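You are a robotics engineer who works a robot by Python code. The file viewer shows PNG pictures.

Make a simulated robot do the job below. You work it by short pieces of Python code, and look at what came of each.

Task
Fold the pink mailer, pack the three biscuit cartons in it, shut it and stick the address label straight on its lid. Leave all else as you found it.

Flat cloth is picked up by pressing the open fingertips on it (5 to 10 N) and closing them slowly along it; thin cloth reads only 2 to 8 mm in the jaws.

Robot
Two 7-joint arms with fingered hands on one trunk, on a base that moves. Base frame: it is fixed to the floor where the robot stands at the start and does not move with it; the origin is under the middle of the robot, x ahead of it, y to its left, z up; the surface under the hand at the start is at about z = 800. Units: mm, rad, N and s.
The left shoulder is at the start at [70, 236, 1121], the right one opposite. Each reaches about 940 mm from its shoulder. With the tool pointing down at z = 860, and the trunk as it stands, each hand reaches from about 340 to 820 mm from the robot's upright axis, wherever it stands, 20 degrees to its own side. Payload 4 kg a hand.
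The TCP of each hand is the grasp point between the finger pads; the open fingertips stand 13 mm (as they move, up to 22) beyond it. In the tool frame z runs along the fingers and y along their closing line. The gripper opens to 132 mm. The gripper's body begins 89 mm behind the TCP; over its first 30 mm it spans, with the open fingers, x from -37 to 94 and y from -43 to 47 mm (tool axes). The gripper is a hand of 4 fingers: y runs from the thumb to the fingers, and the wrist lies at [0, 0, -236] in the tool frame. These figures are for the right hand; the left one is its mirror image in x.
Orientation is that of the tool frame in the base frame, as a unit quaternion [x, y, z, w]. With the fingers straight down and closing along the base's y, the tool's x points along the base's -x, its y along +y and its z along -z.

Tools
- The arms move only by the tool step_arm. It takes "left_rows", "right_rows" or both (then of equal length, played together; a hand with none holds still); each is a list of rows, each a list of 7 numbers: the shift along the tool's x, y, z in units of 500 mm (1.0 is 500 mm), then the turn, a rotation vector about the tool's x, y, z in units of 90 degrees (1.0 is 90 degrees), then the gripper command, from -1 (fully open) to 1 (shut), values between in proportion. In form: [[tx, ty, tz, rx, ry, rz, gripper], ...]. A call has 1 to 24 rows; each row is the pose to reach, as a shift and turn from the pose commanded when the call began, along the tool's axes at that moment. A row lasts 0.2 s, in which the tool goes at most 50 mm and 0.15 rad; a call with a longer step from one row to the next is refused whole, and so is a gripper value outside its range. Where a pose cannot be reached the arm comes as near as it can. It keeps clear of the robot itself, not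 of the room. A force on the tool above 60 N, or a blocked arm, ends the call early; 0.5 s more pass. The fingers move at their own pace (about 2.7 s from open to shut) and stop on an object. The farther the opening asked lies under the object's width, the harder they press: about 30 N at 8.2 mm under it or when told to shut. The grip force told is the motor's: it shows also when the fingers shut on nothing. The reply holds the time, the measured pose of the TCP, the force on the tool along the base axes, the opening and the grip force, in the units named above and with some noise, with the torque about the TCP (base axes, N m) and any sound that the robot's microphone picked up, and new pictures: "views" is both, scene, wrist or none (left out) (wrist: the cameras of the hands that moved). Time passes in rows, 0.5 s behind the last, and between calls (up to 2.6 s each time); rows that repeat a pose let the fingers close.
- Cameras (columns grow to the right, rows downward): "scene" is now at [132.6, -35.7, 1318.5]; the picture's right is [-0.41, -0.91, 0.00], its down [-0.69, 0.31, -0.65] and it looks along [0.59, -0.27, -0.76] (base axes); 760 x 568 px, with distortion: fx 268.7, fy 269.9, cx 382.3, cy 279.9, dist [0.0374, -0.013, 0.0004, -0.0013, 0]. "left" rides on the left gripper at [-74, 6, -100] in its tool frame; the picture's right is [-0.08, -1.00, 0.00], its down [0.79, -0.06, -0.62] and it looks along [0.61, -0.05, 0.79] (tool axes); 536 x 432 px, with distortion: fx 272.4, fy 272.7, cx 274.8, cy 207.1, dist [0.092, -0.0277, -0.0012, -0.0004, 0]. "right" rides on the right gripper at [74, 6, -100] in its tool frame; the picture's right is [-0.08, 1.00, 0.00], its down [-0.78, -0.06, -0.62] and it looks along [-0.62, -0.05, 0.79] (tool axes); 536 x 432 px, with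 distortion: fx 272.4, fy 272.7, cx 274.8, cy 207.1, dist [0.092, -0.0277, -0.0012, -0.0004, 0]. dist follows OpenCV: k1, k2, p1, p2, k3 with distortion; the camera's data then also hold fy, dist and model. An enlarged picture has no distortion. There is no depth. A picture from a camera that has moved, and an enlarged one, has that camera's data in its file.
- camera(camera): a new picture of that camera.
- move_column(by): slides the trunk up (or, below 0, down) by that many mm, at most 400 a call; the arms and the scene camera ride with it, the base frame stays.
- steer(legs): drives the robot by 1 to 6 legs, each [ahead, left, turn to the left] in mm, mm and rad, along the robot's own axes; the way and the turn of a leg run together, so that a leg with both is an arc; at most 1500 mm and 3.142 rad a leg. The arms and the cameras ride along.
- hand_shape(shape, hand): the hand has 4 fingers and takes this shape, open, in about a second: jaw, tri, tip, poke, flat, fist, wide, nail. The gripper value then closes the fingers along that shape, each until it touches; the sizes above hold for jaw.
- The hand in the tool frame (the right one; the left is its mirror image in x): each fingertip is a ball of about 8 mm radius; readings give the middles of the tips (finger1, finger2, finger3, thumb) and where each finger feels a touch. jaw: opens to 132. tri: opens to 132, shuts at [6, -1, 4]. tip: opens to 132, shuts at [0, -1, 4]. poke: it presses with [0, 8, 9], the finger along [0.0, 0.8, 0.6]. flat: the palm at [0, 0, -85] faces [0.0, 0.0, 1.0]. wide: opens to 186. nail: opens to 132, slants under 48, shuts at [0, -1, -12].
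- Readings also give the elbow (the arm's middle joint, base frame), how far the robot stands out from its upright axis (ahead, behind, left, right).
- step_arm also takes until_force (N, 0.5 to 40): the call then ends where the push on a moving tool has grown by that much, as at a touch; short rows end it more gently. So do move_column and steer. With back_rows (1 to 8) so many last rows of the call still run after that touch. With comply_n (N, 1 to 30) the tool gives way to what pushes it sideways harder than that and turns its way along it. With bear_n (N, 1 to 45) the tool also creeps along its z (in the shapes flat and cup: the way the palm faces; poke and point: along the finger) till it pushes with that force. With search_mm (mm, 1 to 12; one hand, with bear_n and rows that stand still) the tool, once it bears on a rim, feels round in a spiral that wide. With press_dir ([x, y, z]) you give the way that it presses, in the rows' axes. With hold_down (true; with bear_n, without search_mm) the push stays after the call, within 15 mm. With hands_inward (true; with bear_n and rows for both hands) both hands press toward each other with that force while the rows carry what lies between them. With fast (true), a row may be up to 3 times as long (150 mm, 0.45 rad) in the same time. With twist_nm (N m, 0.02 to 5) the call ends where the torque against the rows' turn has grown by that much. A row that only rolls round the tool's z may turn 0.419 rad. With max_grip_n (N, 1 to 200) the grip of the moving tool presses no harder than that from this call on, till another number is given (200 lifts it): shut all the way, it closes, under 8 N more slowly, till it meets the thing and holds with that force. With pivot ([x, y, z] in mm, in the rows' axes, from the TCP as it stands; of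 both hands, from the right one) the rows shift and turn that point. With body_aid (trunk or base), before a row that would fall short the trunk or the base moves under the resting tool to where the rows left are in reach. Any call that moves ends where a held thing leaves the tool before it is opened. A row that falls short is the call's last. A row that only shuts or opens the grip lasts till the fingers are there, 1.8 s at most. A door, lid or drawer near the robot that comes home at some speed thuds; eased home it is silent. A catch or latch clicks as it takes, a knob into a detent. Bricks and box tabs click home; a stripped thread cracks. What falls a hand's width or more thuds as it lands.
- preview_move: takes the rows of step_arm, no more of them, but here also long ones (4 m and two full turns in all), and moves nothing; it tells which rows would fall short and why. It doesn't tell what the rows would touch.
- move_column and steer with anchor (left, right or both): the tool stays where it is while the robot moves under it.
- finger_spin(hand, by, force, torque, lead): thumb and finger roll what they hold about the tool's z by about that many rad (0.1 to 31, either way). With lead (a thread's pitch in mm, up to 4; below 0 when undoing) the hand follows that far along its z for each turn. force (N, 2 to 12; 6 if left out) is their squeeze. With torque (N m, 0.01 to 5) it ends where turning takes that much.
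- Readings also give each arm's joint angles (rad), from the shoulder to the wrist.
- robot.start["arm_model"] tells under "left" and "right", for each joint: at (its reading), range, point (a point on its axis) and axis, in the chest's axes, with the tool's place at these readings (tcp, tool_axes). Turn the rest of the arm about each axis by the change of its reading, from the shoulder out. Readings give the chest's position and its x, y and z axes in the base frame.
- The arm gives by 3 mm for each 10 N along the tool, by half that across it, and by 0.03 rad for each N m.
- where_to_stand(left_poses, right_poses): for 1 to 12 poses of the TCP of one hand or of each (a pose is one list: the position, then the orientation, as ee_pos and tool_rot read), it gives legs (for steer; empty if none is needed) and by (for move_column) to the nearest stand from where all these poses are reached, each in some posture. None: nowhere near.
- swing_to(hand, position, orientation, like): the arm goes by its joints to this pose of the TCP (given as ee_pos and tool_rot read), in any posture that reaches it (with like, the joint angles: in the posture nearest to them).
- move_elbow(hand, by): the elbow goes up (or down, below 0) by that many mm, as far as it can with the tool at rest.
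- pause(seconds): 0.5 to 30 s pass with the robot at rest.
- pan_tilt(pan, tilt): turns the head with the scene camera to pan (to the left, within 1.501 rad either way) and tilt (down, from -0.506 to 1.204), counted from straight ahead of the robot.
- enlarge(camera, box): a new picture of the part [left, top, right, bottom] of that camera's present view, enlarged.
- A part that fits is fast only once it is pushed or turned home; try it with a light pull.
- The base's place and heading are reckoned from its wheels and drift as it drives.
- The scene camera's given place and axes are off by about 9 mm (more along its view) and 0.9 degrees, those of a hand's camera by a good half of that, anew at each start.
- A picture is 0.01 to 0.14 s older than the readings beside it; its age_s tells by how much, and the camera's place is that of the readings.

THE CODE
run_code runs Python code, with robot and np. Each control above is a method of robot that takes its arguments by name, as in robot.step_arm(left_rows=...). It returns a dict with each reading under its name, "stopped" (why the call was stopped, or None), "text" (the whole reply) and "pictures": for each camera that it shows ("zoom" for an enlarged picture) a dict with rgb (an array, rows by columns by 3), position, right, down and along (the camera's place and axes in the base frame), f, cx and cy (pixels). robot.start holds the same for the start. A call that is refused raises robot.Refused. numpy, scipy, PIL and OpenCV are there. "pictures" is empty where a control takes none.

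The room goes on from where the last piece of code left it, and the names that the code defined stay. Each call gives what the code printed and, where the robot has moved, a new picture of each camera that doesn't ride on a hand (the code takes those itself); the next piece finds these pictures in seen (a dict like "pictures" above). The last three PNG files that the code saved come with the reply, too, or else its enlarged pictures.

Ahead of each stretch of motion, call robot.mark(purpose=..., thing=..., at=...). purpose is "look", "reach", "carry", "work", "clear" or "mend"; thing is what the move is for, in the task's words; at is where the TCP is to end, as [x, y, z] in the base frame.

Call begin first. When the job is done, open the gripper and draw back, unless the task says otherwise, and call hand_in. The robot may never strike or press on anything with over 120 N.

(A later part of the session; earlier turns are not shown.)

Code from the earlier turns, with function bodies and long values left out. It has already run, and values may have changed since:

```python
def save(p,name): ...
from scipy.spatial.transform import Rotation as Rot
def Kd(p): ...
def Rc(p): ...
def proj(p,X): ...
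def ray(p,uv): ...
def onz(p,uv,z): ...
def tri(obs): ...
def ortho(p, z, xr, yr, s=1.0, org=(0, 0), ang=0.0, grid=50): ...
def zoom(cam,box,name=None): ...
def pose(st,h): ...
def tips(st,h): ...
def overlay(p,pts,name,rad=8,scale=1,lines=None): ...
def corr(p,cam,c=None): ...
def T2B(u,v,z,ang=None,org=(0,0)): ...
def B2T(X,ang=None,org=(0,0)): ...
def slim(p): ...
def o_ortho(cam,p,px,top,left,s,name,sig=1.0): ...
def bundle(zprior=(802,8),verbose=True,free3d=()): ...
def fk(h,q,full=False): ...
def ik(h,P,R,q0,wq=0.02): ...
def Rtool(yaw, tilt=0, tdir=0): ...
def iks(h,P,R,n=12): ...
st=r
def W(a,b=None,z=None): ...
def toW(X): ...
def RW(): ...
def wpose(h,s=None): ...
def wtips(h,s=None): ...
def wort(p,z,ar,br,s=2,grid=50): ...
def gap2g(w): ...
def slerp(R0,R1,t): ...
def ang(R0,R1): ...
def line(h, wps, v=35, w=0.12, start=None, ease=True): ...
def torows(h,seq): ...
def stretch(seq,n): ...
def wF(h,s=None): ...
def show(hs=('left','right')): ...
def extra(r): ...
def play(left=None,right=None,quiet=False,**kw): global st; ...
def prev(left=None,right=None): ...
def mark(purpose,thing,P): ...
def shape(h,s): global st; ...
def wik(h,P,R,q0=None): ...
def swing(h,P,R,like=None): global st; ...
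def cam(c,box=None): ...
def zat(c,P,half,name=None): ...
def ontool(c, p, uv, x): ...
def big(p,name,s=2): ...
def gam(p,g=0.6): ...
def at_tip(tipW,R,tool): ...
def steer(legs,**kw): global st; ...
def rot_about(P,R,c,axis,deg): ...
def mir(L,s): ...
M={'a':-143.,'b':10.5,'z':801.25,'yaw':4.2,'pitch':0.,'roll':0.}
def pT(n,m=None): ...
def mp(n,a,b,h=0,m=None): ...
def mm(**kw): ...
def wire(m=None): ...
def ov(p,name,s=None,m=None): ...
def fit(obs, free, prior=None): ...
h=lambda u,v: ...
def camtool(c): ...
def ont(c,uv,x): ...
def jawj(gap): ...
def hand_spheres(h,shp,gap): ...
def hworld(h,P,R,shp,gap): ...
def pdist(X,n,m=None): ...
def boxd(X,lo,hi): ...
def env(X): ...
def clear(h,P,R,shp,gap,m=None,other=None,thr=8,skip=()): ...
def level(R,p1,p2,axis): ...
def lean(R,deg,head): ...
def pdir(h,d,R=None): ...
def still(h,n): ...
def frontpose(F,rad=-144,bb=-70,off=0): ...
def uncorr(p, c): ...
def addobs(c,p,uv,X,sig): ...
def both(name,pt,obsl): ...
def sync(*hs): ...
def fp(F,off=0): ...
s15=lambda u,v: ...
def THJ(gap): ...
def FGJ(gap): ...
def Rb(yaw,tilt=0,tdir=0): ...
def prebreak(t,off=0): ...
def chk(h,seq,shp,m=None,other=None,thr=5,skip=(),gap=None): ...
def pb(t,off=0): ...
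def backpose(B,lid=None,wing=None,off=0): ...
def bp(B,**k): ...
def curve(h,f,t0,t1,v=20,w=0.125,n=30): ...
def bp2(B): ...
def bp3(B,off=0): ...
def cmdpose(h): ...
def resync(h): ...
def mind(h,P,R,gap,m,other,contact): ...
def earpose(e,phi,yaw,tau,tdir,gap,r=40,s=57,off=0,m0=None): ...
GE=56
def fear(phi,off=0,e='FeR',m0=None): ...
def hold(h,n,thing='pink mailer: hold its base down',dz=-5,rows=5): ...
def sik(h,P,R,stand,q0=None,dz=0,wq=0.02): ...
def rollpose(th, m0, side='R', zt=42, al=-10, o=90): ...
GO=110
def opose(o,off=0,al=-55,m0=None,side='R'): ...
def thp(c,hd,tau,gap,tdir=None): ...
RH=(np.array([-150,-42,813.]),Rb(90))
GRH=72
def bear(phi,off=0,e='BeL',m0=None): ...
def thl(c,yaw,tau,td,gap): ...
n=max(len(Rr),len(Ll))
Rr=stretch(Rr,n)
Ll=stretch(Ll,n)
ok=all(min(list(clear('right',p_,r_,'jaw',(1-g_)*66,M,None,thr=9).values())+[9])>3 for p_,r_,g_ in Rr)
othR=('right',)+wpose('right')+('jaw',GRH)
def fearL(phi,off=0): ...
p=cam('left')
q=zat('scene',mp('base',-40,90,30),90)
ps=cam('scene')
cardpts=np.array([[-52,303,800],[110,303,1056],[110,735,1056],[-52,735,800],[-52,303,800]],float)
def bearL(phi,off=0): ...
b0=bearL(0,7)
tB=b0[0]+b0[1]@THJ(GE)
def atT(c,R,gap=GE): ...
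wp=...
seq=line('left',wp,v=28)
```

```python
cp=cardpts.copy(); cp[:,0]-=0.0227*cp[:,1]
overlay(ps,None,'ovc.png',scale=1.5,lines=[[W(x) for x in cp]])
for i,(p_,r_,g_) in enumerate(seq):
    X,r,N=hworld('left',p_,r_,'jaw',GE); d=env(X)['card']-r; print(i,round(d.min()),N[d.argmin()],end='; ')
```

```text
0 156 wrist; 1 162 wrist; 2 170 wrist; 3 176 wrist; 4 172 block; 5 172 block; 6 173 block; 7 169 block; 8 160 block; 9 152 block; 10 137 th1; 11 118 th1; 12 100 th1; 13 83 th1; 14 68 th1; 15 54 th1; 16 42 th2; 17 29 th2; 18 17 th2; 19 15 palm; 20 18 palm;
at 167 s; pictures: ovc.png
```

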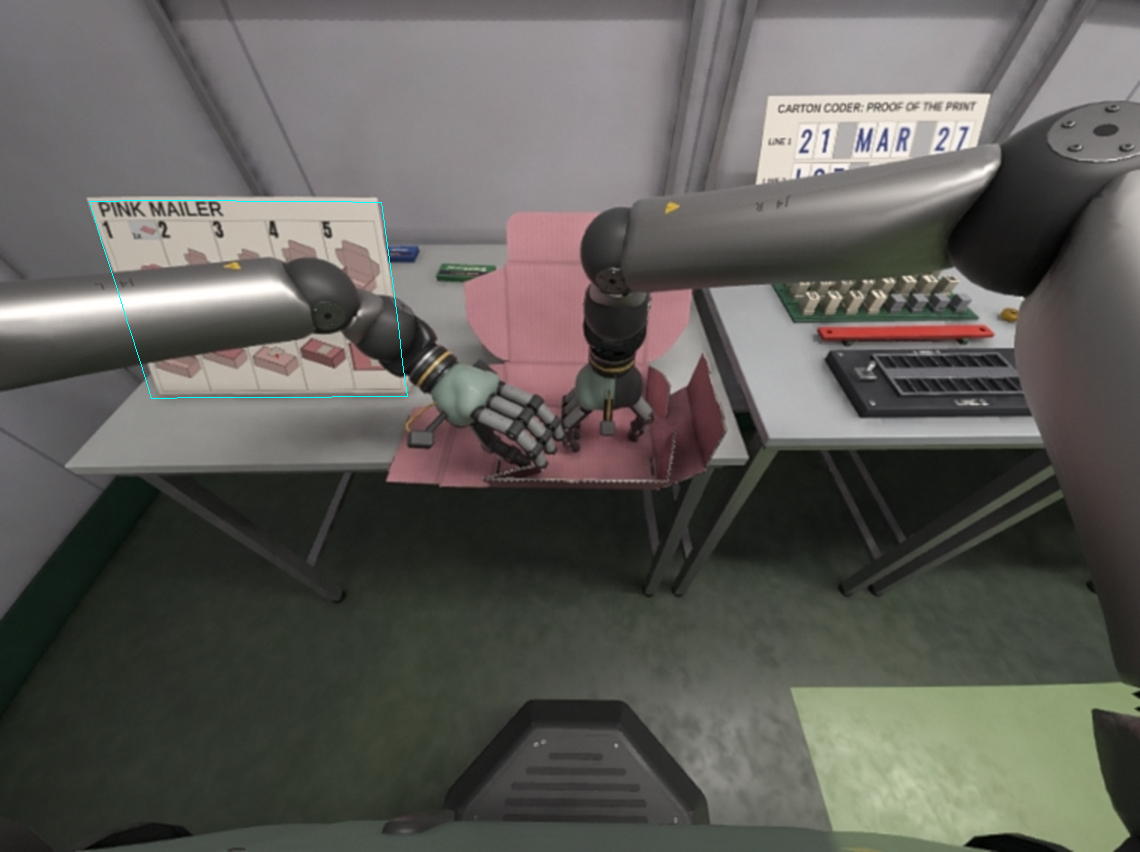

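```python
s1=line('left',wp[:9],v=28)
mark('reach','pink mailer: back left ear',b0[0])
play(left=s1)
p=cam('left'); overlay(p,None,'ovl.png',scale=2,lines=wire()+[[W(x) for x in cp]])
q=zat('scene',mp('base',20,200,30),110); overlay(q,None,'ovz.png',scale=1.5,lines=wire()+[[W(x) for x in cp]])
```

```text
>> right_still pressing with: 26 | right_touch: [[23.7, 46.3, 14.2], [0.9, 44.6, 14.6], [-22.2, 46.0, 13.8], [0.8, -52.5, 13.2]] | left joints allow a turn about the tool's z of: [3.491, -3.84]
left P [-109.2  214.5  862.4] err [0.6 0.4 0.7] rerr 0.3 F [0.1 0.  0.5] gap 56.1 gf 0.1 q [1.669, 0.883, -2.107, 1.269, -0.421, 1.206, -0.068]
    tips [[-152.4, 213.9, 864.9], [-139.0, 204.0, 880.5], [-125.0, 193.9, 896.7], [-79.1, 217.5, 839.0]]
at 171 s; pictures: scene, ovl.png, ovz.png
```

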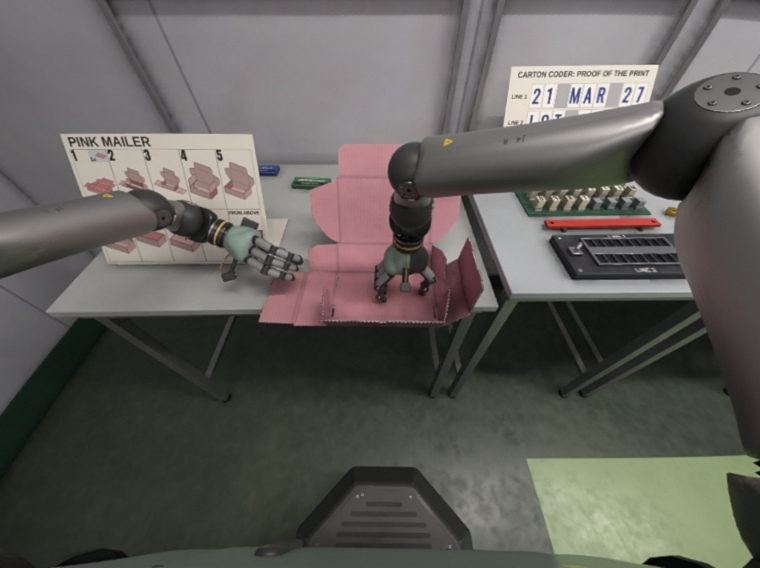

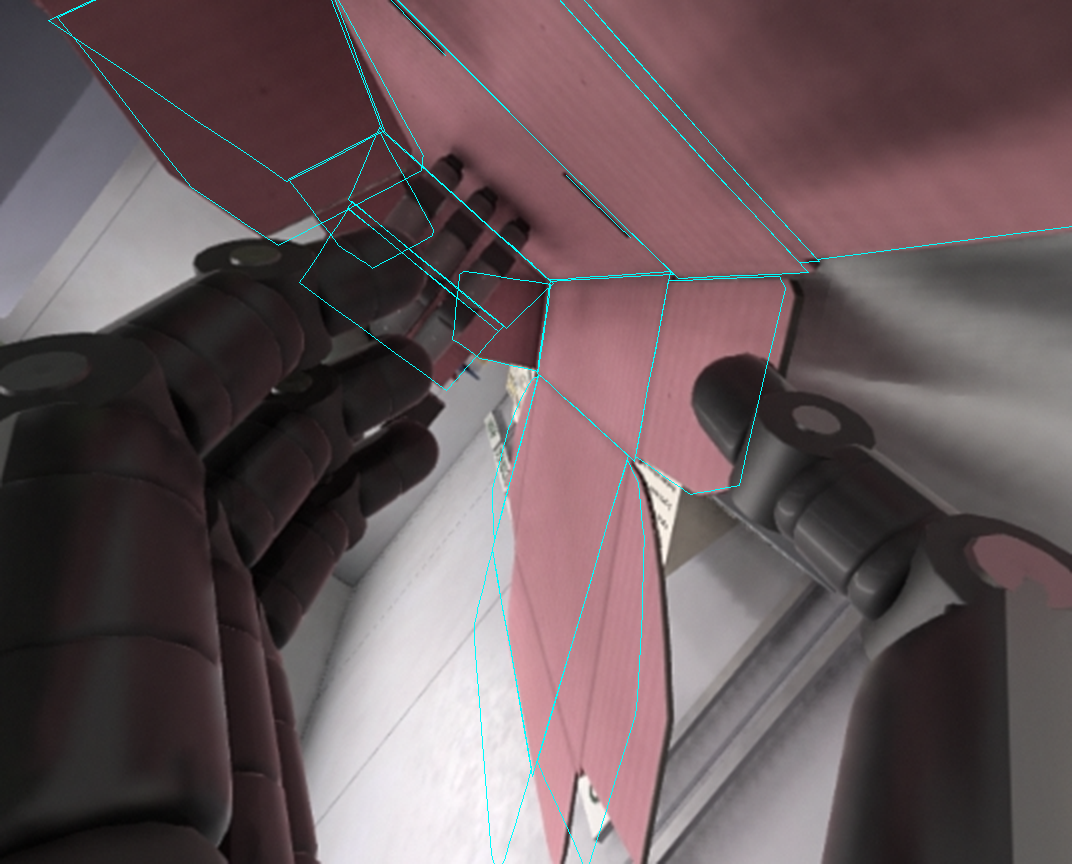

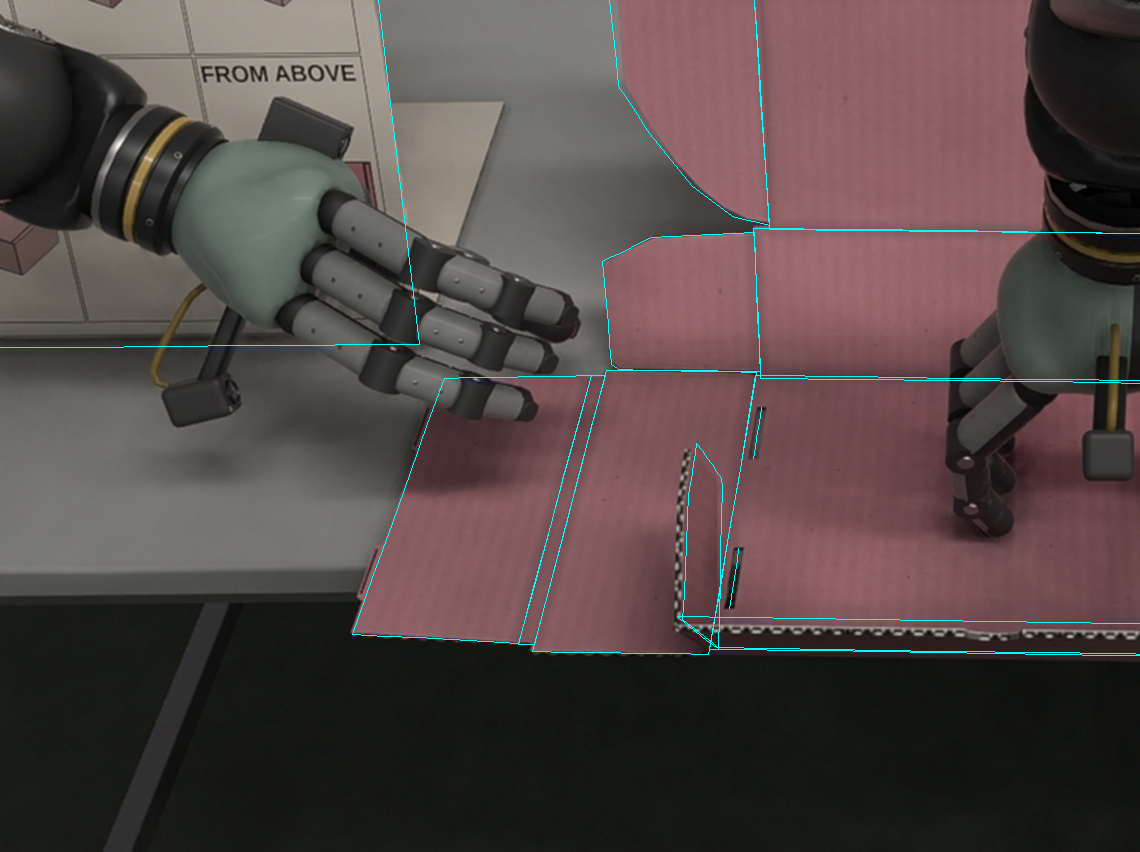

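```python
M.update(FeL=86,F=66)
fit([(p,h(668,718),'wL',280,178),(p,h(580,772),'lid',309.5,112.5),(p,h(630,460),'lid',154,112.5),(q,s15(622,88),'wL',222,178)],['B','lid'])
s2=line('left',wp[9:],v=16)
chk('left',s2,'jaw',M,othR,thr=6)
mark('reach','pink mailer: back left ear',b0[0])
play(left=s2,quiet=True); print(wF('left'),st['left_touch'] if 'left_touch' in st else None)
seq=curve('left',bearL,0,164,v=11); print(len(seq))
mark('work','pink mailer: fold the back left ear in',seq[-1][0])
play(left=seq+[seq[-1]]*2)
p=cam('left'); ov(p,'ovl.png',m=mm(BeL=164,B=57))
q=zat('scene',mp('base',40,90,30),90); ov(q,'ovz.png',m=mm(BeL=164,B=57))
```

```text
{'B': 58.1, 'lid': -1.2}
res mm [-8.6 54.2  2.2  2.3  0.2 -1.6  1.5 -2.5]
  left 3 [-75.4 189.7 851.3] {'BeL:thtip': 5.9}
  left 4 [-75.4 178.5 851.3] {'BeL:thtip': 5.9}
  >> right_still pressing with: 26 | right_touch: [[24.1, 45.9, 14.1], [1.3, 45.2, 14.2], [-21.2, 45.6, 14.5], [1.0, -51.8, 13.3]] | left joints allow a turn about the tool's z of: [4.014, -3.84]
[ 1.4 -0.5  0.3] None
21
  >> left_mean force: [0.29, 0.19, 0.6] | left_touch: [-, -, -, [5.4, -42.9, 14.2]] | right_mean force: [-0.66, 1.89, 23.84] | right_still pressing with: 26 | right_touch: [[24.6, 47.0, 13.8], [0.3, 46.0, 14.2], [-21.9, 45.1, 14.6], [0.6, -52.4, 12.9]] | left joints allow a turn about the tool's z of: [4.538, -1.92]
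left P [-73.7  56.6 881.7] err [ 0.7 -0.9 -1.5] rerr 0.4 F [-0.8  0.1 -0.3] gap 55.7 gf 0.0 q [1.436, 0.916, -1.637, 1.785, -0.412, 0.204, 1.278]
    tips [[-87.7, 26.9, 909.9], [-66.5, 35.3, 910.3], [-44.5, 44.2, 910.8], [-79.1, 71.4, 846.7]]
at 177 s; pictures: scene, ovl.png, ovz.png
```

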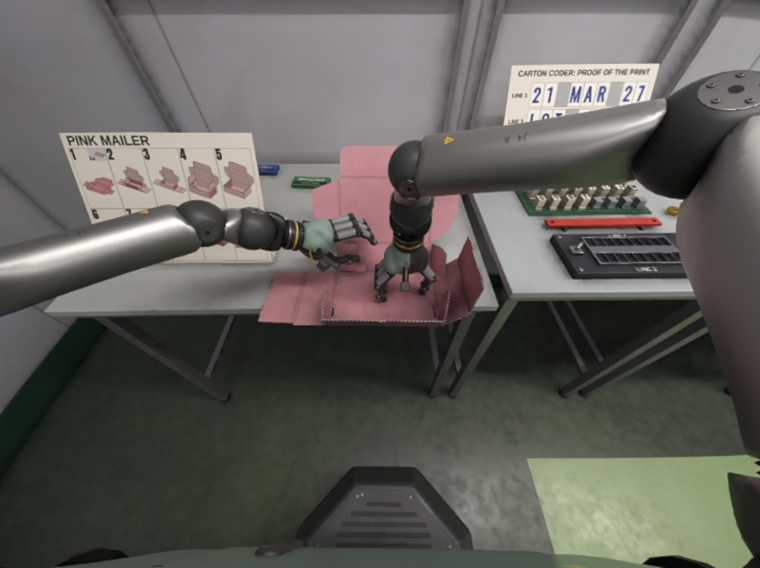

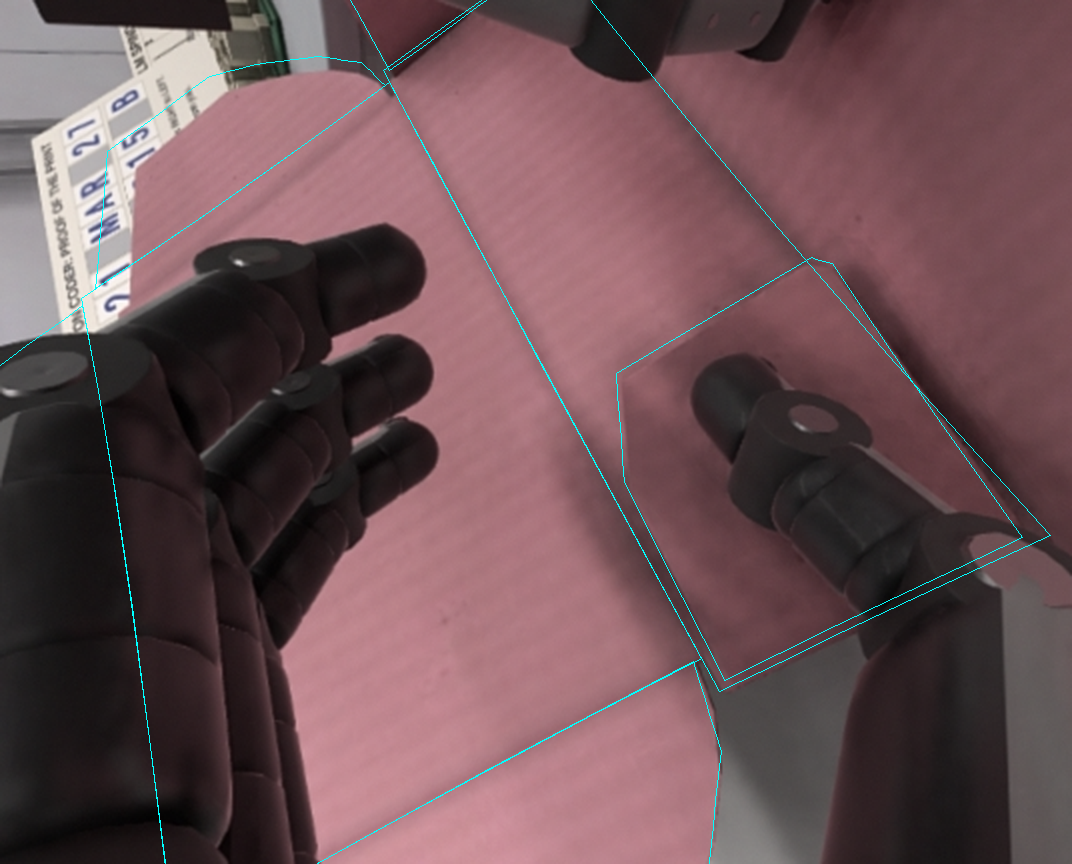

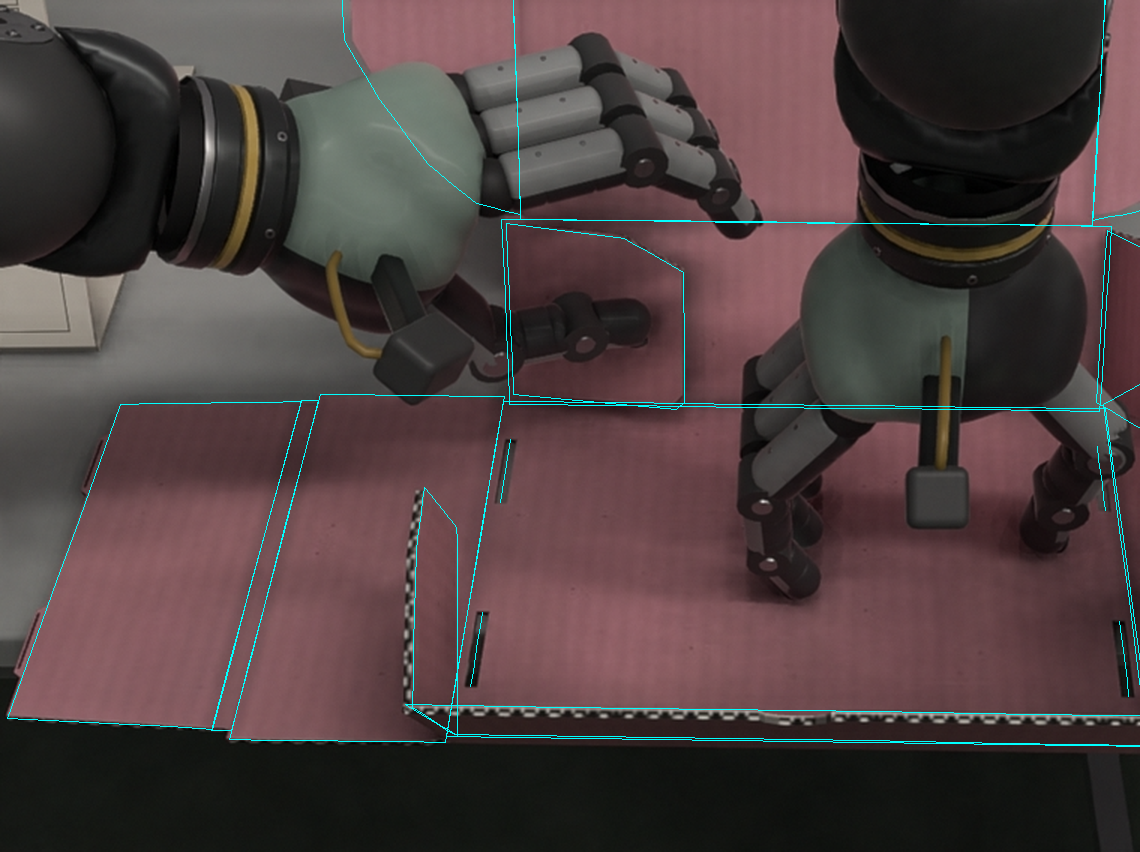

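```python
M.update(BeL=86,B=58,lid=0)
def g2w(w): return float(np.clip(1-w/93.,-1,1))
def Rspan(rho,psi,tilt=66):
    Q=Rot.from_euler('z',M['yaw'],degrees=True).as_matrix()
    return Q@Rot.from_euler('y',rho,degrees=True).as_matrix()@Rot.from_euler('z',psi,degrees=True).as_matrix()@Rtool(0,tilt,-90)
def span(al,bl,hz,rho,psi,gap=186,tilt=66):
    # top finger's ball at blank coordinates (al,bl,hz)
    R=Rspan(rho,psi,tilt); return at_tip(mp('base',al,bl,hz),R,FGJ(gap)+[-23,0,0]),R,g2w(gap)
def loc(X,m=None): R,t=pT('base',m); return (np.atleast_2d(X)-t)@R
def tipsL(P,R,gap): return loc([P+R@(FGJ(gap)+[x,0,0]) for x in (-23,0,23)]+[P+R@THJ(gap)]).round(0).tolist()
for args,B_ in (((127,140,54,4,-8),58),((127,112,54,4,-8),58),((112,112,54,2,-7),70),((96,112,54,0,-5),86),((96,112,54,0,3),86),((90,110,54,0,3,166),90)):
    P_,R_,g_=span(*args); gap=(1-g_)*93
    print(args,P_.round(0),tipsL(P_,R_,gap)); print('    ',clear('left',P_,R_,'jaw',gap,mm(B=B_,F=66 if gap>180 else 90),othR,thr=10)); print('    ',wik('left',P_,R_,[1.1,1,-1.2,1.7,-.9,.6,2.3])[0].round(2))
print(clear('right',*othR[1:3],'jaw',GRH,mm(B=86),None,thr=25))
```

```text
(127, 140, 54, 4, -8) [-133.  157.  836.] [[127.0, 140.0, 54.0], [127.0, 149.0, 33.0], [127.0, 159.0, 12.0], [-75.0, 178.0, 47.0]]
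     {'wL:ftip': 9.6, 'table:f0': 9.4, 'table:ftip': 5.1}
     [ 1.3  0.8 -1.6  1.3 -0.9  1.   2.1]
(127, 112, 54, 4, -8) [-133.  129.  836.] [[127.0, 112.0, 54.0], [127.0, 121.0, 33.0], [127.0, 131.0, 12.0], [-75.0, 150.0, 47.0]]
     {'B:f0': -3.0, 'B:f1': 6.8, 'B:ftip': 0.0, 'lid:f0': 2.0, 'lid:ftip': 1.6, 'BeL:f0': -2.4, 'BeL:f1': 6.0, 'BeL:ftip': 0.9, 'wL:f0': -3.1, 'wL:f1': 1.0, 'wL:ftip': 2.0, 'table:f0': 9.4, 'table:ftip': 5.1}
     [ 1.3  0.8 -1.5  1.3 -0.9  0.9  2.1]
(112, 112, 54, 2, -7) [-148.  127.  832.] [[112.0, 112.0, 54.0], [112.0, 121.0, 33.0], [113.0, 131.0, 12.0], [-90.0, 146.0, 40.0]]
     {'B:f0': -2.4, 'B:f1': 6.4, 'B:ftip': 0.6, 'lid:f0': 6.6, 'lid:ftip': 7.1, 'BeL:f0': -1.8, 'BeL:f1': 5.8, 'BeL:ftip': 1.5, 'wL:f0': 3.8, 'wL:f1': 5.5, 'wL:ftip': 8.6, 'table:f0': 9.2, 'table:ftip': 5.2}
     [ 1.2  0.9 -1.4  1.4 -0.9  0.9  2.2]
(96, 112, 54, 0, -5) [-163.  124.  829.] [[96.0, 112.0, 54.0], [97.0, 121.0, 33.0], [98.0, 131.0, 12.0], [-106.0, 139.0, 33.0]]
     {'B:f0': -1.8, 'B:f1': 5.5, 'B:ftip': 1.5, 'BeL:f0': -1.1, 'BeL:f1': 5.3, 'BeL:ftip': 2.3, 'wL:f0': 7.9, 'wL:f1': 7.6, 'oL:f0': 9.1, 'table:f0': 9.1, 'table:ftip': 5.2}
     [ 1.1  0.9 -1.3  1.5 -0.9  0.8  2.2]
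(96, 112, 54, 0, 3) [-163.  109.  829.] [[96.0, 112.0, 54.0], [96.0, 121.0, 33.0], [95.0, 131.0, 12.0], [-108.0, 111.0, 33.0]]
     {'F:th0': -3.6, 'F:th1': 2.9, 'F:thtip': 1.4, 'B:f0': -3.9, 'B:f1': 4.1, 'B:ftip': 0.8, 'lid:f0': 9.9, 'FeL:th0': -2.9, 'FeL:th1': 2.6, 'FeL:thtip': 2.8, 'BeL:f0': -3.2, 'BeL:f1': 2.6, 'BeL:ftip': 1.9, 'wL:f0': 7.6, 'wL:f1': 8.0, 'oL:f0': 8.1, 'oL:ftip': 8.2, 'table:f0': 9.1, 'table:ftip': 5.2}
     [ 0.9  1.  -1.   1.7 -0.9  0.6  2.3]
(90, 110, 54, 0, 3, 166) [-160.  114.  832.] [[90.0, 110.0, 54.0], [90.0, 119.0, 33.0], [89.0, 129.0, 12.0], [-94.0, 110.0, 33.0]]
     {'base:ftip': 7.8, 'F:th0': 0.9, 'F:th1': 3.6, 'F:thtip': 5.0, 'B:f0': -4.1, 'B:f1': 3.3, 'B:ftip': -0.4, 'lid:f0': 9.3, 'FeL:th0': 1.6, 'FeL:th1': 4.3, 'FeL:thtip': 6.4, 'BeL:f0': -3.4, 'BeL:f1': 2.9, 'BeL:ftip': 0.7, 'wL:f0': 7.1, 'wL:f1': 6.2, 'oL:f0': 7.1, 'oL:ftip': 5.2, 'table:f0': 9.4, 'table:ftip': 5.2}
     [ 0.9  1.  -1.   1.7 -0.9  0.6  2.3]
{'base:f0': 11.7, 'base:ftip': 2.2, 'base:th0': 11.4, 'base:thtip': 1.9, 'lid:block': 13.6, 'BeR:th1': 22.3, 'oR:th0': 24.3, 'oR:thtip': 22.5, 'table:f0': 14.2, 'table:ftip': 4.7, 'table:th0': 13.9, 'table:thtip': 4.4}
at 177 s; pictures: none, as the robot has not moved
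```

```python
Ppre,Rpre,_=span(131,150,55,4,-8)
print(Ppre)
wp=[bearL(ph) for ph in (150,130,110,90,78)]
wp+=[((-135,172,888),Rb(-95,62,-95),gap2g(70)),((-140,188,868),Rb(-55,64,-97),gap2g(105)),((-134,182,848),Rb(-22,66,-98),-1),(Ppre,Rpre,-1)]
seq=line('left',wp,v=28); print(len(seq))
chk('left',seq,'jaw',M,othR,thr=12)
print(clear('left',Ppre,Rpre,'jaw',186,M,othR,thr=15))
prev(left=seq)
```

```text
[-129.3  166.7  837. ]
28
  left 0 [-82.9  61.8 887. ] {'BeL:th1': -10.3, 'BeL:th2': -5.4, 'hand:f0': 10.3, 'hand:ftip': 8.4}
  left 1 [-91.2  67.  890.5] {'BeL:th1': -10.6, 'BeL:th2': 1.2, 'hand:f0': 11.9, 'hand:ftip': 8.7}
  left 2 [-99.3  74.  893.3] {'BeL:th0': 6.6, 'BeL:th1': -9.9, 'BeL:th2': 9.1}
  left 3 [-107.2   81.8  895.6] {'BeL:th0': -1.1, 'BeL:th1': -9.5}
  left 4 [-114.3   91.7  896.6] {'BeL:th0': -10.8, 'BeL:th1': -3.3, 'BeL:thtip': 6.6}
  left 5 [-120.4  102.6  896.9] {'BeL:th0': -8.8, 'BeL:th1': 7.0, 'BeL:thtip': -3.6}
  left 6 [-124.4  114.7  895.9] {'BeL:th0': 1.6, 'BeL:thtip': -8.6}
  left 7 [-126.6  127.5  893.9] {'BeL:thtip': 3.2}
  left 25 [-131.7  174.6  842.7] {'BeL:ftip': 11.8}
  left 26 [-130.5  170.6  839.8] {'BeL:ftip': 10.0, 'table:ftip': 9.2}
  left 27 [-129.3  166.7  837. ] {'B:ftip': 9.5, 'BeL:ftip': 8.2, 'table:f0': 5.6, 'table:f1': 11.5, 'table:ftip': 0.9}
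{'wL:ftip': 14.6, 'table:f0': 10.4, 'table:ftip': 6.1}
every row is in reach
left fingertips at the last pose, as now bent (base frame): [[354.0, -232.0, 853.0], [357.0, -224.0, 832.0], [360.0, -215.0, 810.0], [293.0, -187.0, 837.0]]
at 177 s; pictures: scene
```

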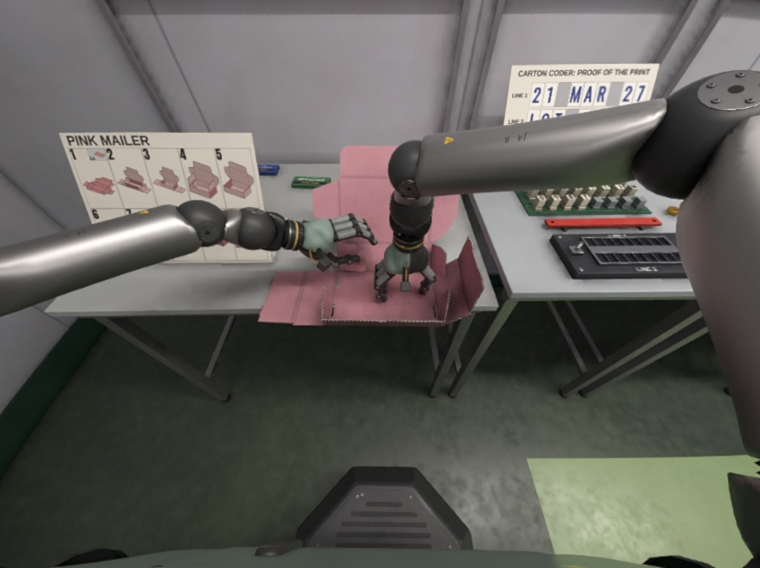

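```python
Pp2=Ppre-20*Rpre[:,2]
wp=[bearL(ph) for ph in (150,130,110,90,78)]
wp+=[((-135,172,888),Rb(-95,62,-95),gap2g(70)),((-138,188,868),Rb(-55,64,-97),gap2g(105)),(Pp2,Rpre,-1)]
seq=line('left',wp,v=30,w=0.135); print(len(seq))
chk('left',seq[8:],'jaw',M,othR,thr=12)
mark('reach','pink mailer: both long walls at their left ends',span(92,112,54,0,3)[0])
play(left=seq)
shape('left','wide'); show(['left']); print(st['left_fingertips'])
p=cam('left'); ov(p,'ovl.png')
q=zat('scene',mp('base',0,160,30),100); ov(q,'ovz.png')
```

```text
25
  left 16 [-126.2  184.8  845. ] {'table:ftip': 8.8}
  >> right_still pressing with: 26 | right_touch: [[24.4, 47.0, 14.6], [0.7, 45.3, 14.1], [-21.8, 46.1, 13.8], [1.1, -52.0, 13.4]] | left joints allow a turn about the tool's z of: [4.538, -2.269]
  >> right_still pressing with: 26 | right_touch: [[24.0, 47.3, 13.8], [0.8, 45.1, 14.2], [-21.9, 46.0, 14.0], [0.5, -52.2, 12.9]] | left joints allow a turn about the tool's z of: [6.109, -1.222]
left P [-125.1  184.9  844.8] err [ 1.   0.1 -0.2] rerr 0.3 F [ 0.9 -0.6 -0.1] gap 132.2 gf 0.0 q [1.349, 0.831, -1.553, 1.162, -1.093, 1.065, 1.957]
    tips [[-52.4, 161.5, 858.8], [-52.2, 170.1, 836.9], [-53.1, 179.4, 816.3], [-200.3, 192.0, 848.0]]
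  >> right_still pressing with: 26 | right_touch: [[23.7, 46.6, 13.8], [0.8, 45.4, 14.8], [-22.0, 46.1, 14.0], [1.4, -52.3, 12.8]]
left P [-124.9  185.   845. ] err [1.2 0.2 0. ] rerr 0.3 F [-0.6 -0.1  0.3] gap 184.6 gf 0.0 q [1.349, 0.833, -1.553, 1.162, -1.093, 1.065, 1.955]
    tips [[-21.5, 172.1, 863.7], [-22.9, 181.5, 842.5], [-24.1, 190.8, 821.9], [-221.8, 213.1, 857.6]]
[[-22.9, 102.7, -11.8], [0.3, 101.4, -11.7], [22.9, 100.3, -11.8], [0.3, -100.5, -15.4]]
at 184 s; pictures: scene, ovl.png, ovz.png
```

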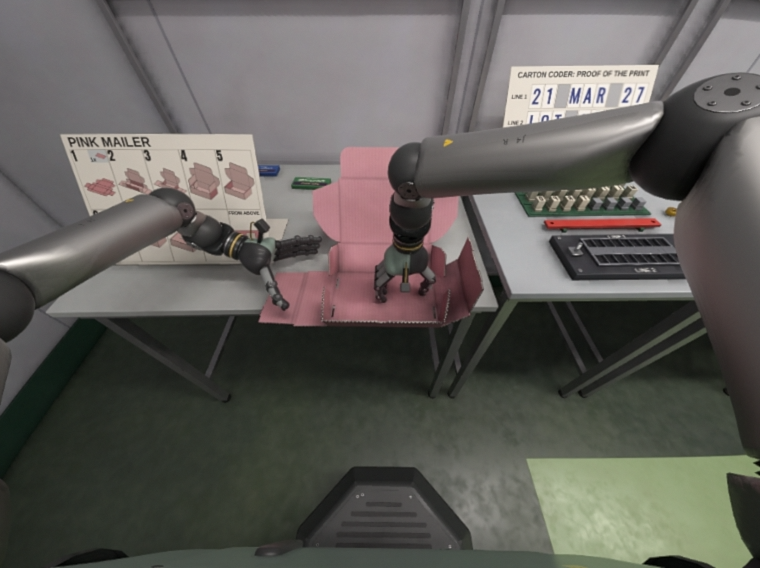

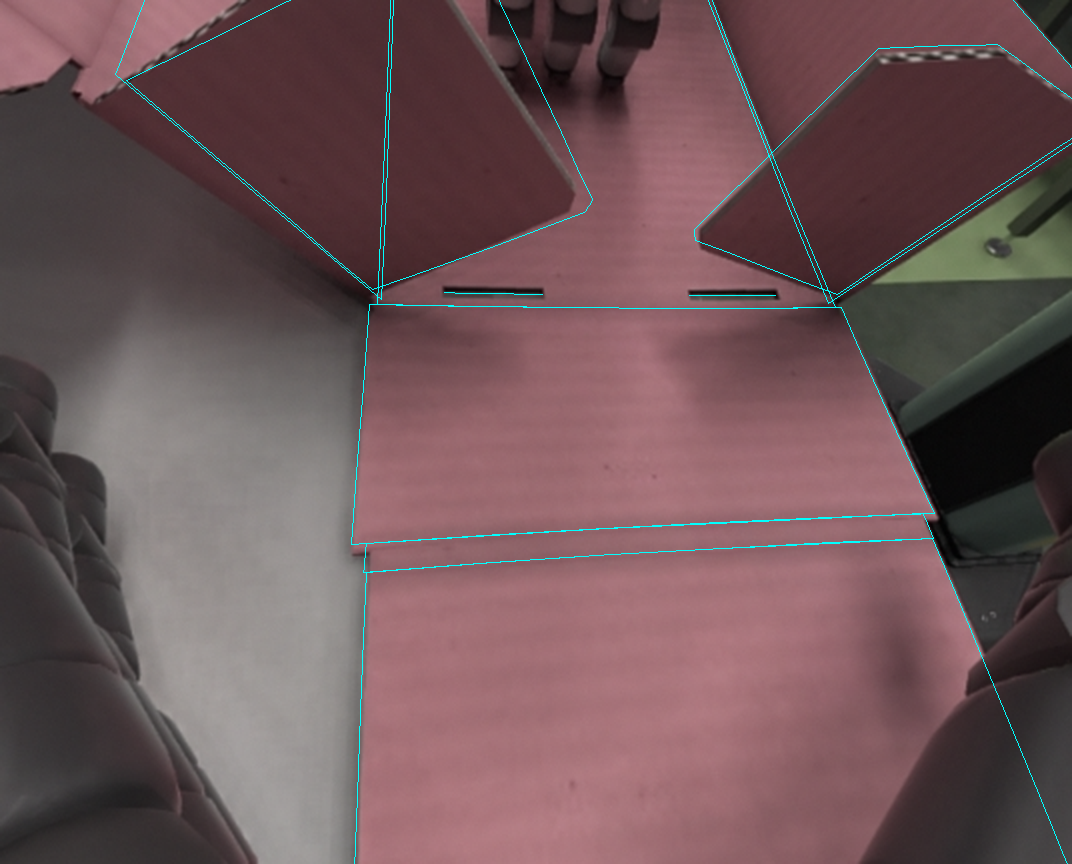

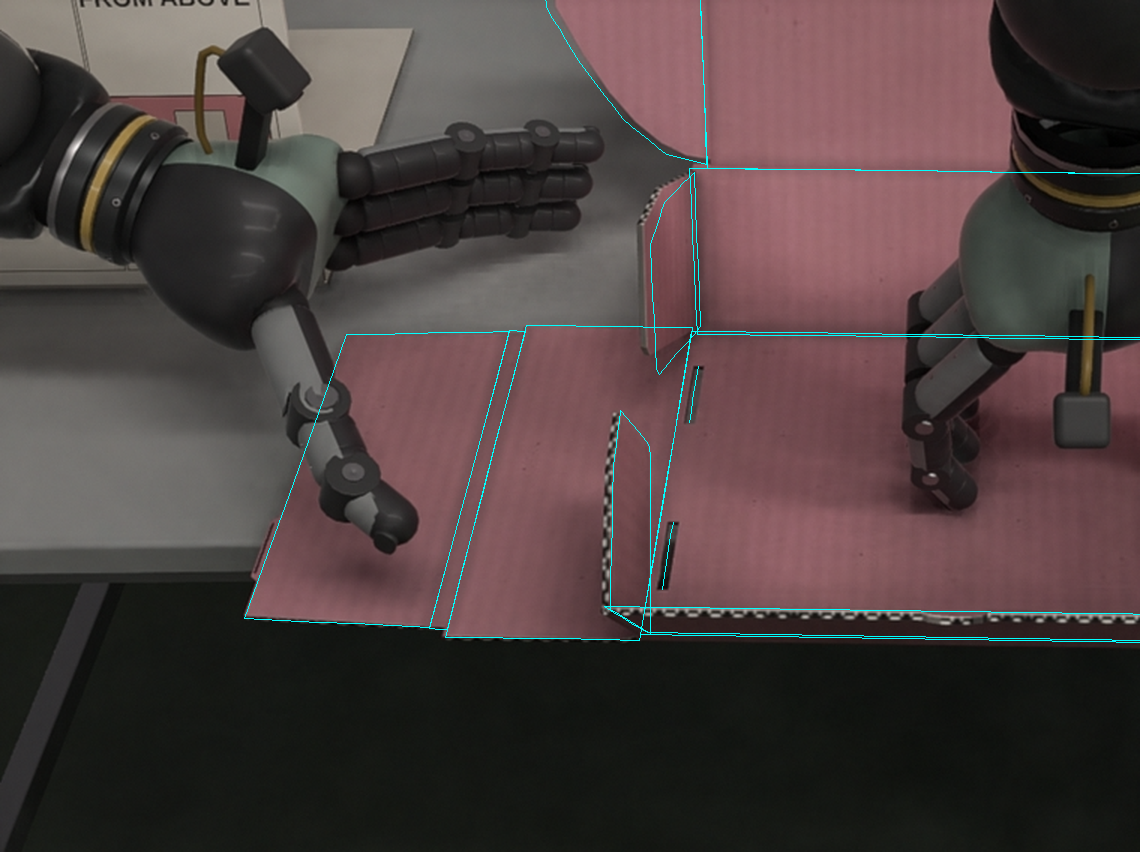

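```python
fit([(p,h(574,196),'BeL',85,194.5),(p,h(76,95),'B',154,120),(p,h(699,232),'FeL',-85,194.5),(p,h(880,56),'FeL',-137,194.5),(q,s15(640,222),'BeL',137,194.5),(q,s15(615,413),'FeL',-137,194.5),(q,s15(603,612),'F',-154.5,120)],['B','BeL','F','FeL'])
PL,RL=wpose('left')
def onplane(pic,uv,x):
    d=ray(pic,uv); d=np.ravel(d); o=toW(pic['position']); d=toW(pic['position']+d)-o
    ol=RL.T@(o-PL); dl=RL.T@d; t=(x-ol[0])/dl[0]; return (ol+t*dl).round(1)
for n_,uv,x in (('tip',(588,147),-23),('DIP',(541,131),-33),('PIP',(465,136),-34),('thtip',(395,521),0),('IP',(352,471),-11),('MP',(322,398),-12)):
    print(n_,onplane(q,s15(*uv),x))
```

```text
{'B': 51.4, 'BeL': 81.7, 'F': 65.6, 'FeL': 84.5}
res mm [ 0.7 -0.6  2.5  0.2 -0.4  0.4  1.3 -0.8 -0.4 -0.9  0.1 -0.6  0.3 -1.3]
tip [-23.   98.7 -11.5]
DIP [-33.   85.5 -31. ]
PIP [-34.   63.3 -56.7]
thtip [   0.  -101.5  -13.9]
IP [-11.  -95.1 -34.2]
MP [-12.  -70.8 -56. ]
at 184 s; pictures: none, as the robot has not moved
```

```python
from scipy.optimize import brentq
def dpan(P,R,gap,n,m,part='f',hand='left'):
    X,r,N=hworld(hand,P,R,'jaw',gap); k=np.char.startswith(N,part); return (pdist(X[k],n,m)-r[k]).min()
def spanB(B_,off=0,psi=None,bl=None):
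    rho=np.interp(B_,[51,70,85],[17,8,0]); hz=np.interp(B_,[51,70,85],[50.5,53,54])
    psi=np.interp(B_,[51,80,88],[-9,-7,-6]) if psi is None else psi
    bl=np.interp(B_,[51,88],[113,111]) if bl is None else bl
    m=mm(B=B_); a0=78.5+(hz+9.3*np.cos(np.radians(B_)))/np.tan(np.radians(B_))+9.3*np.sin(np.radians(B_))
    al=a0+14
    while dpan(*span(al,bl,hz,rho,psi,tilt=62)[:2],186,'B',m)>0.2: al-=0.25
    return span(al+off,bl,hz,rho,psi,tilt=62)
for B_ in (51.4,60,70,80,88):
    P_,R_,g_=spanB(B_); print(B_,P_.round(0),tipsL(P_,R_,186)); print('    ',clear('left',P_,R_,'jaw',186,mm(B=B_),othR,thr=6))
for psi in (-3,0,3):
    P_,R_,g_=spanB(88,psi=psi); print(psi,P_.round(0),tipsL(P_,R_,186)); print('    ',clear('left',P_,R_,'jaw',186,mm(B=88),othR,thr=6))
```

```text
51.4 [-124.  133.  855.] [[138.0, 113.0, 51.0], [133.0, 124.0, 31.0], [129.0, 134.0, 11.0], [-59.0, 155.0, 89.0]]
     {'B:f0': 0.0, 'B:ftip': 2.5, 'lid:f0': 3.6, 'lid:ftip': 3.4, 'BeL:f0': 1.4, 'BeL:ftip': 3.6, 'wL:f0': -8.8, 'wL:f1': -5.5, 'wL:ftip': 2.4, 'table:ftip': 3.9}
60 [-135.  132.  849.] [[127.0, 113.0, 52.0], [124.0, 123.0, 32.0], [121.0, 134.0, 11.0], [-73.0, 153.0, 76.0]]
     {'B:f0': 0.1, 'B:f1': 5.9, 'B:ftip': 3.8, 'lid:f0': 4.8, 'lid:ftip': 5.5, 'BeL:f0': 0.7, 'BeL:ftip': 4.5, 'wL:f0': -3.3, 'wL:f1': -2.2, 'table:ftip': 4.6}
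70 [-145.  130.  842.] [[116.0, 112.0, 53.0], [115.0, 123.0, 33.0], [113.0, 133.0, 12.0], [-86.0, 150.0, 61.0]]
     {'B:f0': 0.1, 'B:f1': 5.1, 'B:ftip': 4.7, 'BeL:f0': 0.7, 'BeL:f1': 5.3, 'BeL:ftip': 5.5, 'wL:f0': 1.8, 'wL:f1': 1.1, 'table:ftip': 5.6}
80 [-154.  128.  833.] [[106.0, 111.0, 54.0], [107.0, 122.0, 33.0], [107.0, 133.0, 13.0], [-96.0, 147.0, 43.0]]
     {'B:f0': 0.1, 'B:f1': 4.4, 'B:ftip': 5.7, 'BeL:f0': 0.8, 'BeL:f1': 4.8, 'wL:f0': 5.7, 'wL:f1': 4.0}
88 [-160.  126.  829.] [[99.0, 111.0, 54.0], [100.0, 122.0, 34.0], [101.0, 132.0, 13.0], [-103.0, 143.0, 34.0]]
     {'B:f0': 0.1, 'B:f1': 3.7, 'BeL:f0': 0.7, 'BeL:f1': 4.2, 'wL:f1': 5.3}
-3 [-159.  121.  829.] [[100.0, 111.0, 54.0], [101.0, 122.0, 34.0], [102.0, 133.0, 13.0], [-103.0, 132.0, 34.0]]
     {'F:thtip': 5.6, 'B:f0': 0.1, 'B:f1': 3.0, 'BeL:f0': 0.8, 'BeL:f1': 3.5, 'wL:f1': 5.1}
0 [-158.  116.  829.] [[102.0, 111.0, 54.0], [102.0, 122.0, 34.0], [102.0, 133.0, 13.0], [-102.0, 122.0, 34.0]]
     {'F:th0': 0.5, 'F:thtip': -2.1, 'B:f0': 0.1, 'B:f1': 2.1, 'FeL:th0': 1.0, 'FeL:thtip': -1.5, 'BeL:f0': 0.7, 'BeL:f1': 2.6, 'wL:f1': 4.5}
3 [-156.  110.  829.] [[103.0, 111.0, 54.0], [103.0, 122.0, 34.0], [102.0, 133.0, 13.0], [-101.0, 111.0, 34.0]]
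     {'F:th0': -9.2, 'F:thtip': -6.0, 'B:f0': 0.1, 'B:f1': 1.2, 'FeL:th0': -8.6, 'FeL:th1': 1.4, 'FeL:thtip': -3.5, 'BeL:f0': 0.8, 'BeL:f1': 1.7, 'wL:f1': 3.8}
at 184 s; pictures: none, as the robot has not moved
```

```python
def spanB(B_,off=0,psi=None,bl=115.5,rho=None,gap=186,hl=12.5):
    rho=np.interp(B_,[51,70,88],[24,11,-1]) if rho is None else rho
    tilt=np.interp(B_,[51,70,88],[76,70,64])
    psi=np.interp(B_,[51,80,88],[-8,-6,-5]) if psi is None else psi
    R=Rspan(rho,psi,tilt); hz=hl+46*abs(R[2,0])
    m=mm(B=B_); a0=78.5+(hz+9.3*np.cos(np.radians(B_)))/np.tan(np.radians(B_))+9.3*np.sin(np.radians(B_))
    al=a0+14
    while dpan(*span(al,bl,hz,rho,psi,gap,tilt)[:2],gap,'B',m)>0.2: al-=0.25
    return span(al+off,bl,hz,rho,psi,gap,tilt)
for B_ in (51.4,60,70,80,89):
    P_,R_,g_=spanB(B_); print(B_,P_.round(0),tipsL(P_,R_,186)); print('    ',clear('left',P_,R_,'jaw',186,mm(B=B_),othR,thr=6))
for psi in (-2,0,2.5):
    P_,R_,g_=spanB(89,psi=psi,rho=-2); print(psi,P_.round(0),tipsL(P_,R_,186)); print('    ',clear('left',P_,R_,'jaw',186,mm(B=89),othR,thr=6))
print(clear('right',*othR[1:3],'jaw',GRH,mm(B=89),None,thr=12))
```

```text
51.4 [-124.  128.  873.] [[137.0, 116.0, 54.0], [129.0, 121.0, 33.0], [120.0, 127.0, 12.0], [-56.0, 149.0, 115.0]]
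     {'B:f0': 0.2, 'B:ftip': 0.7, 'lid:f0': 5.3, 'lid:ftip': 3.0, 'BeL:f0': 1.7, 'BeL:ftip': 2.0, 'wL:f0': -6.8, 'wL:f1': -2.0, 'wL:ftip': -0.0, 'table:ftip': 5.8}
60 [-137.  128.  863.] [[126.0, 116.0, 55.0], [120.0, 122.0, 34.0], [114.0, 129.0, 12.0], [-73.0, 148.0, 96.0]]
     {'B:f0': 0.1, 'B:ftip': 1.3, 'lid:f0': 6.0, 'lid:ftip': 4.4, 'BeL:f0': 0.8, 'BeL:ftip': 1.8, 'wL:f0': -2.2, 'wL:f1': 1.5, 'wL:ftip': 3.5, 'table:ftip': 5.8}
70 [-149.  128.  850.] [[113.0, 116.0, 55.0], [110.0, 123.0, 34.0], [107.0, 131.0, 12.0], [-89.0, 147.0, 73.0]]
     {'B:f0': 0.2, 'B:ftip': 1.6, 'BeL:f0': 0.8, 'BeL:ftip': 2.1, 'wL:f0': 2.7, 'wL:f1': 5.0, 'table:ftip': 5.8}
80 [-159.  129.  837.] [[102.0, 116.0, 55.0], [102.0, 125.0, 34.0], [101.0, 134.0, 12.0], [-101.0, 146.0, 49.0]]
     {'B:f0': 0.2, 'B:ftip': 1.8, 'BeL:f0': 0.8, 'BeL:ftip': 2.3, 'table:ftip': 5.7}
89 [-165.  128.  827.] [[93.0, 116.0, 54.0], [95.0, 126.0, 33.0], [96.0, 136.0, 12.0], [-108.0, 143.0, 30.0]]
     {'B:f0': 0.1, 'B:ftip': 1.9, 'BeL:f0': 0.8, 'BeL:ftip': 2.4, 'table:ftip': 5.8}
-2 [-164.  123.  825.] [[94.0, 116.0, 54.0], [95.0, 126.0, 33.0], [96.0, 136.0, 12.0], [-108.0, 133.0, 26.0]]
     {'B:f0': 0.2, 'B:ftip': 2.3, 'BeL:f0': 0.8, 'BeL:ftip': 2.8, 'table:ftip': 5.8}
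0 [-164.  119.  825.] [[94.0, 116.0, 54.0], [95.0, 126.0, 33.0], [96.0, 136.0, 12.0], [-109.0, 126.0, 26.0]]
     {'B:f0': 0.0, 'B:ftip': 2.4, 'BeL:f0': 0.6, 'BeL:ftip': 2.9, 'table:ftip': 5.8}
2.5 [-163.  115.  825.] [[95.0, 116.0, 54.0], [96.0, 126.0, 33.0], [96.0, 136.0, 12.0], [-108.0, 117.0, 26.0]]
     {'F:th0': 1.9, 'F:thtip': 3.9, 'B:f0': 0.2, 'B:ftip': 3.0, 'FeL:th0': 2.6, 'FeL:thtip': 4.4, 'BeL:f0': 0.8, 'BeL:f1': 5.6, 'BeL:ftip': 3.5, 'table:ftip': 5.8}
{'base:f0': 11.7, 'base:ftip': 2.2, 'base:th0': 11.4, 'base:thtip': 1.9, 'lid:block': 5.8, 'table:ftip': 4.7, 'table:thtip': 4.4}
at 184 s; pictures: none, as the robot has not moved
```

```python
def spanG(B_,rho,tilt,psi,bl=115.5,hl=12,gap=186,off=0):
    R=Rspan(rho,psi,tilt); hz=hl+46*abs(R[2,0])
    m=mm(B=B_); a0=78.5+(hz+9.3*np.cos(np.radians(B_)))/np.tan(np.radians(B_))+9.3*np.sin(np.radians(B_))
    al=a0+14
    while dpan(*span(al,bl,hz,rho,psi,gap,tilt)[:2],gap,'B',m)>0.2: al-=0.5
    return span(al+off,bl,hz,rho,psi,gap,tilt)
res=[]
for rho in (0,10,20,35,50):
    for tilt in (35,45,55,70,90):
        for psi in (-20,-12,-5,5):
            P_,R_,g_=spanG(51.4,rho,tilt,psi)
            c=clear('left',P_,R_,'jaw',186,M,othR,thr=12)
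            c={k:v for k,v in c.items() if k.split(':')[0] not in ('B','BeL') and k!='table:ftip'}
            k=min(c,key=c.get) if c else ''
            res.append((c.get(k,12),k,rho,tilt,psi))
res.sort(reverse=True)
for r_ in res[:14]: print(r_)
```

```text
(3.3, 'wL:f0', 50, 90, -5)
(0.4, 'wL:f0', 50, 70, -5)
(0.2, 'wL:f0', 50, 90, 5)
(0.0, 'wL:f0', 50, 70, 5)
(-0.4, 'card:wrist', 35, 90, -12)
(-0.5, 'wL:f0', 0, 35, -5)
(-0.9, 'wL:f0', 0, 35, -12)
(-1.2, 'wL:f0', 35, 90, -5)
(-1.4, 'wL:f1', 0, 35, -20)
(-3.5, 'wL:f1', 20, 35, 5)
(-3.6, 'wL:f0', 10, 35, -5)
(-3.9, 'wL:f0', 20, 90, -5)
(-4.0, 'wL:f0', 35, 90, 5)
(-4.3, 'wL:f0', 0, 45, -20)
at 184 s; pictures: none, as the robot has not moved
```

```python
wp=[span(150,140,54,8,-8,tilt=63),span(150,117,52,8,-8,tilt=62),span(130,116,53,7,-8,tilt=62),span(112,116,54,4,-7,tilt=63),span(95,116,54,-1,-5,tilt=64)]
sA=line('left',wp[:2],v=14); 
for i,(p_,r_,g_) in enumerate(sA): print(i,clear('left',p_,r_,'jaw',186,M,othR,thr=7))
sB=line('left',wp,v=11); print(len(sB))
for i,(p_,r_,g_) in enumerate(sB): print(i,tipsL(p_,r_,186)[0],{k:v for k,v in clear('left',p_,r_,'jaw',186,M,othR,thr=7).items() if k.split(':')[0] not in ('B','BeL','lid')})
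prev(left=sB)
```

```text
0 {}
1 {}
2 {'wL:f0': 3.1, 'wL:f1': 5.2, 'table:ftip': 6.1}
3 {'wL:f0': -0.9, 'wL:f1': -2.2, 'table:ftip': 5.3}
4 {'wL:f0': -1.5, 'wL:f1': -6.2, 'table:ftip': 4.6}
12
0 [138.0, 161.0, 61.0] {}
1 [142.0, 154.0, 59.0] {}
2 [146.0, 146.0, 56.0] {}
3 [150.0, 137.0, 54.0] {'wL:f0': 2.9, 'wL:f1': 4.9, 'table:ftip': 6.1}
4 [150.0, 127.0, 53.0] {'wL:f0': -0.8, 'wL:f1': -1.9, 'table:ftip': 5.3}
5 [149.0, 117.0, 52.0] {'wL:f0': -2.5, 'wL:f1': -6.7, 'table:ftip': 4.7}
6 [138.0, 116.0, 53.0] {'wL:f0': -7.2, 'wL:f1': -1.5, 'wL:ftip': 0.8, 'table:ftip': 5.2}
7 [127.0, 116.0, 53.0] {'wL:f0': -1.7, 'wL:ftip': -2.4, 'table:ftip': 5.7}
8 [118.0, 116.0, 54.0] {'wL:f0': 6.9, 'wL:ftip': 2.6, 'table:ftip': 6.0}
9 [109.0, 116.0, 54.0] {'table:ftip': 6.1}
10 [102.0, 116.0, 54.0] {'table:ftip': 6.0}
11 [95.0, 116.0, 54.0] {'table:ftip': 5.9}
every row is in reach
left fingertips at the last pose, as now bent (base frame): [[374.0, -270.0, 854.0], [378.0, -260.0, 833.0], [382.0, -251.0, 812.0], [197.0, -169.0, 831.0]]
at 184 s; pictures: scene
```

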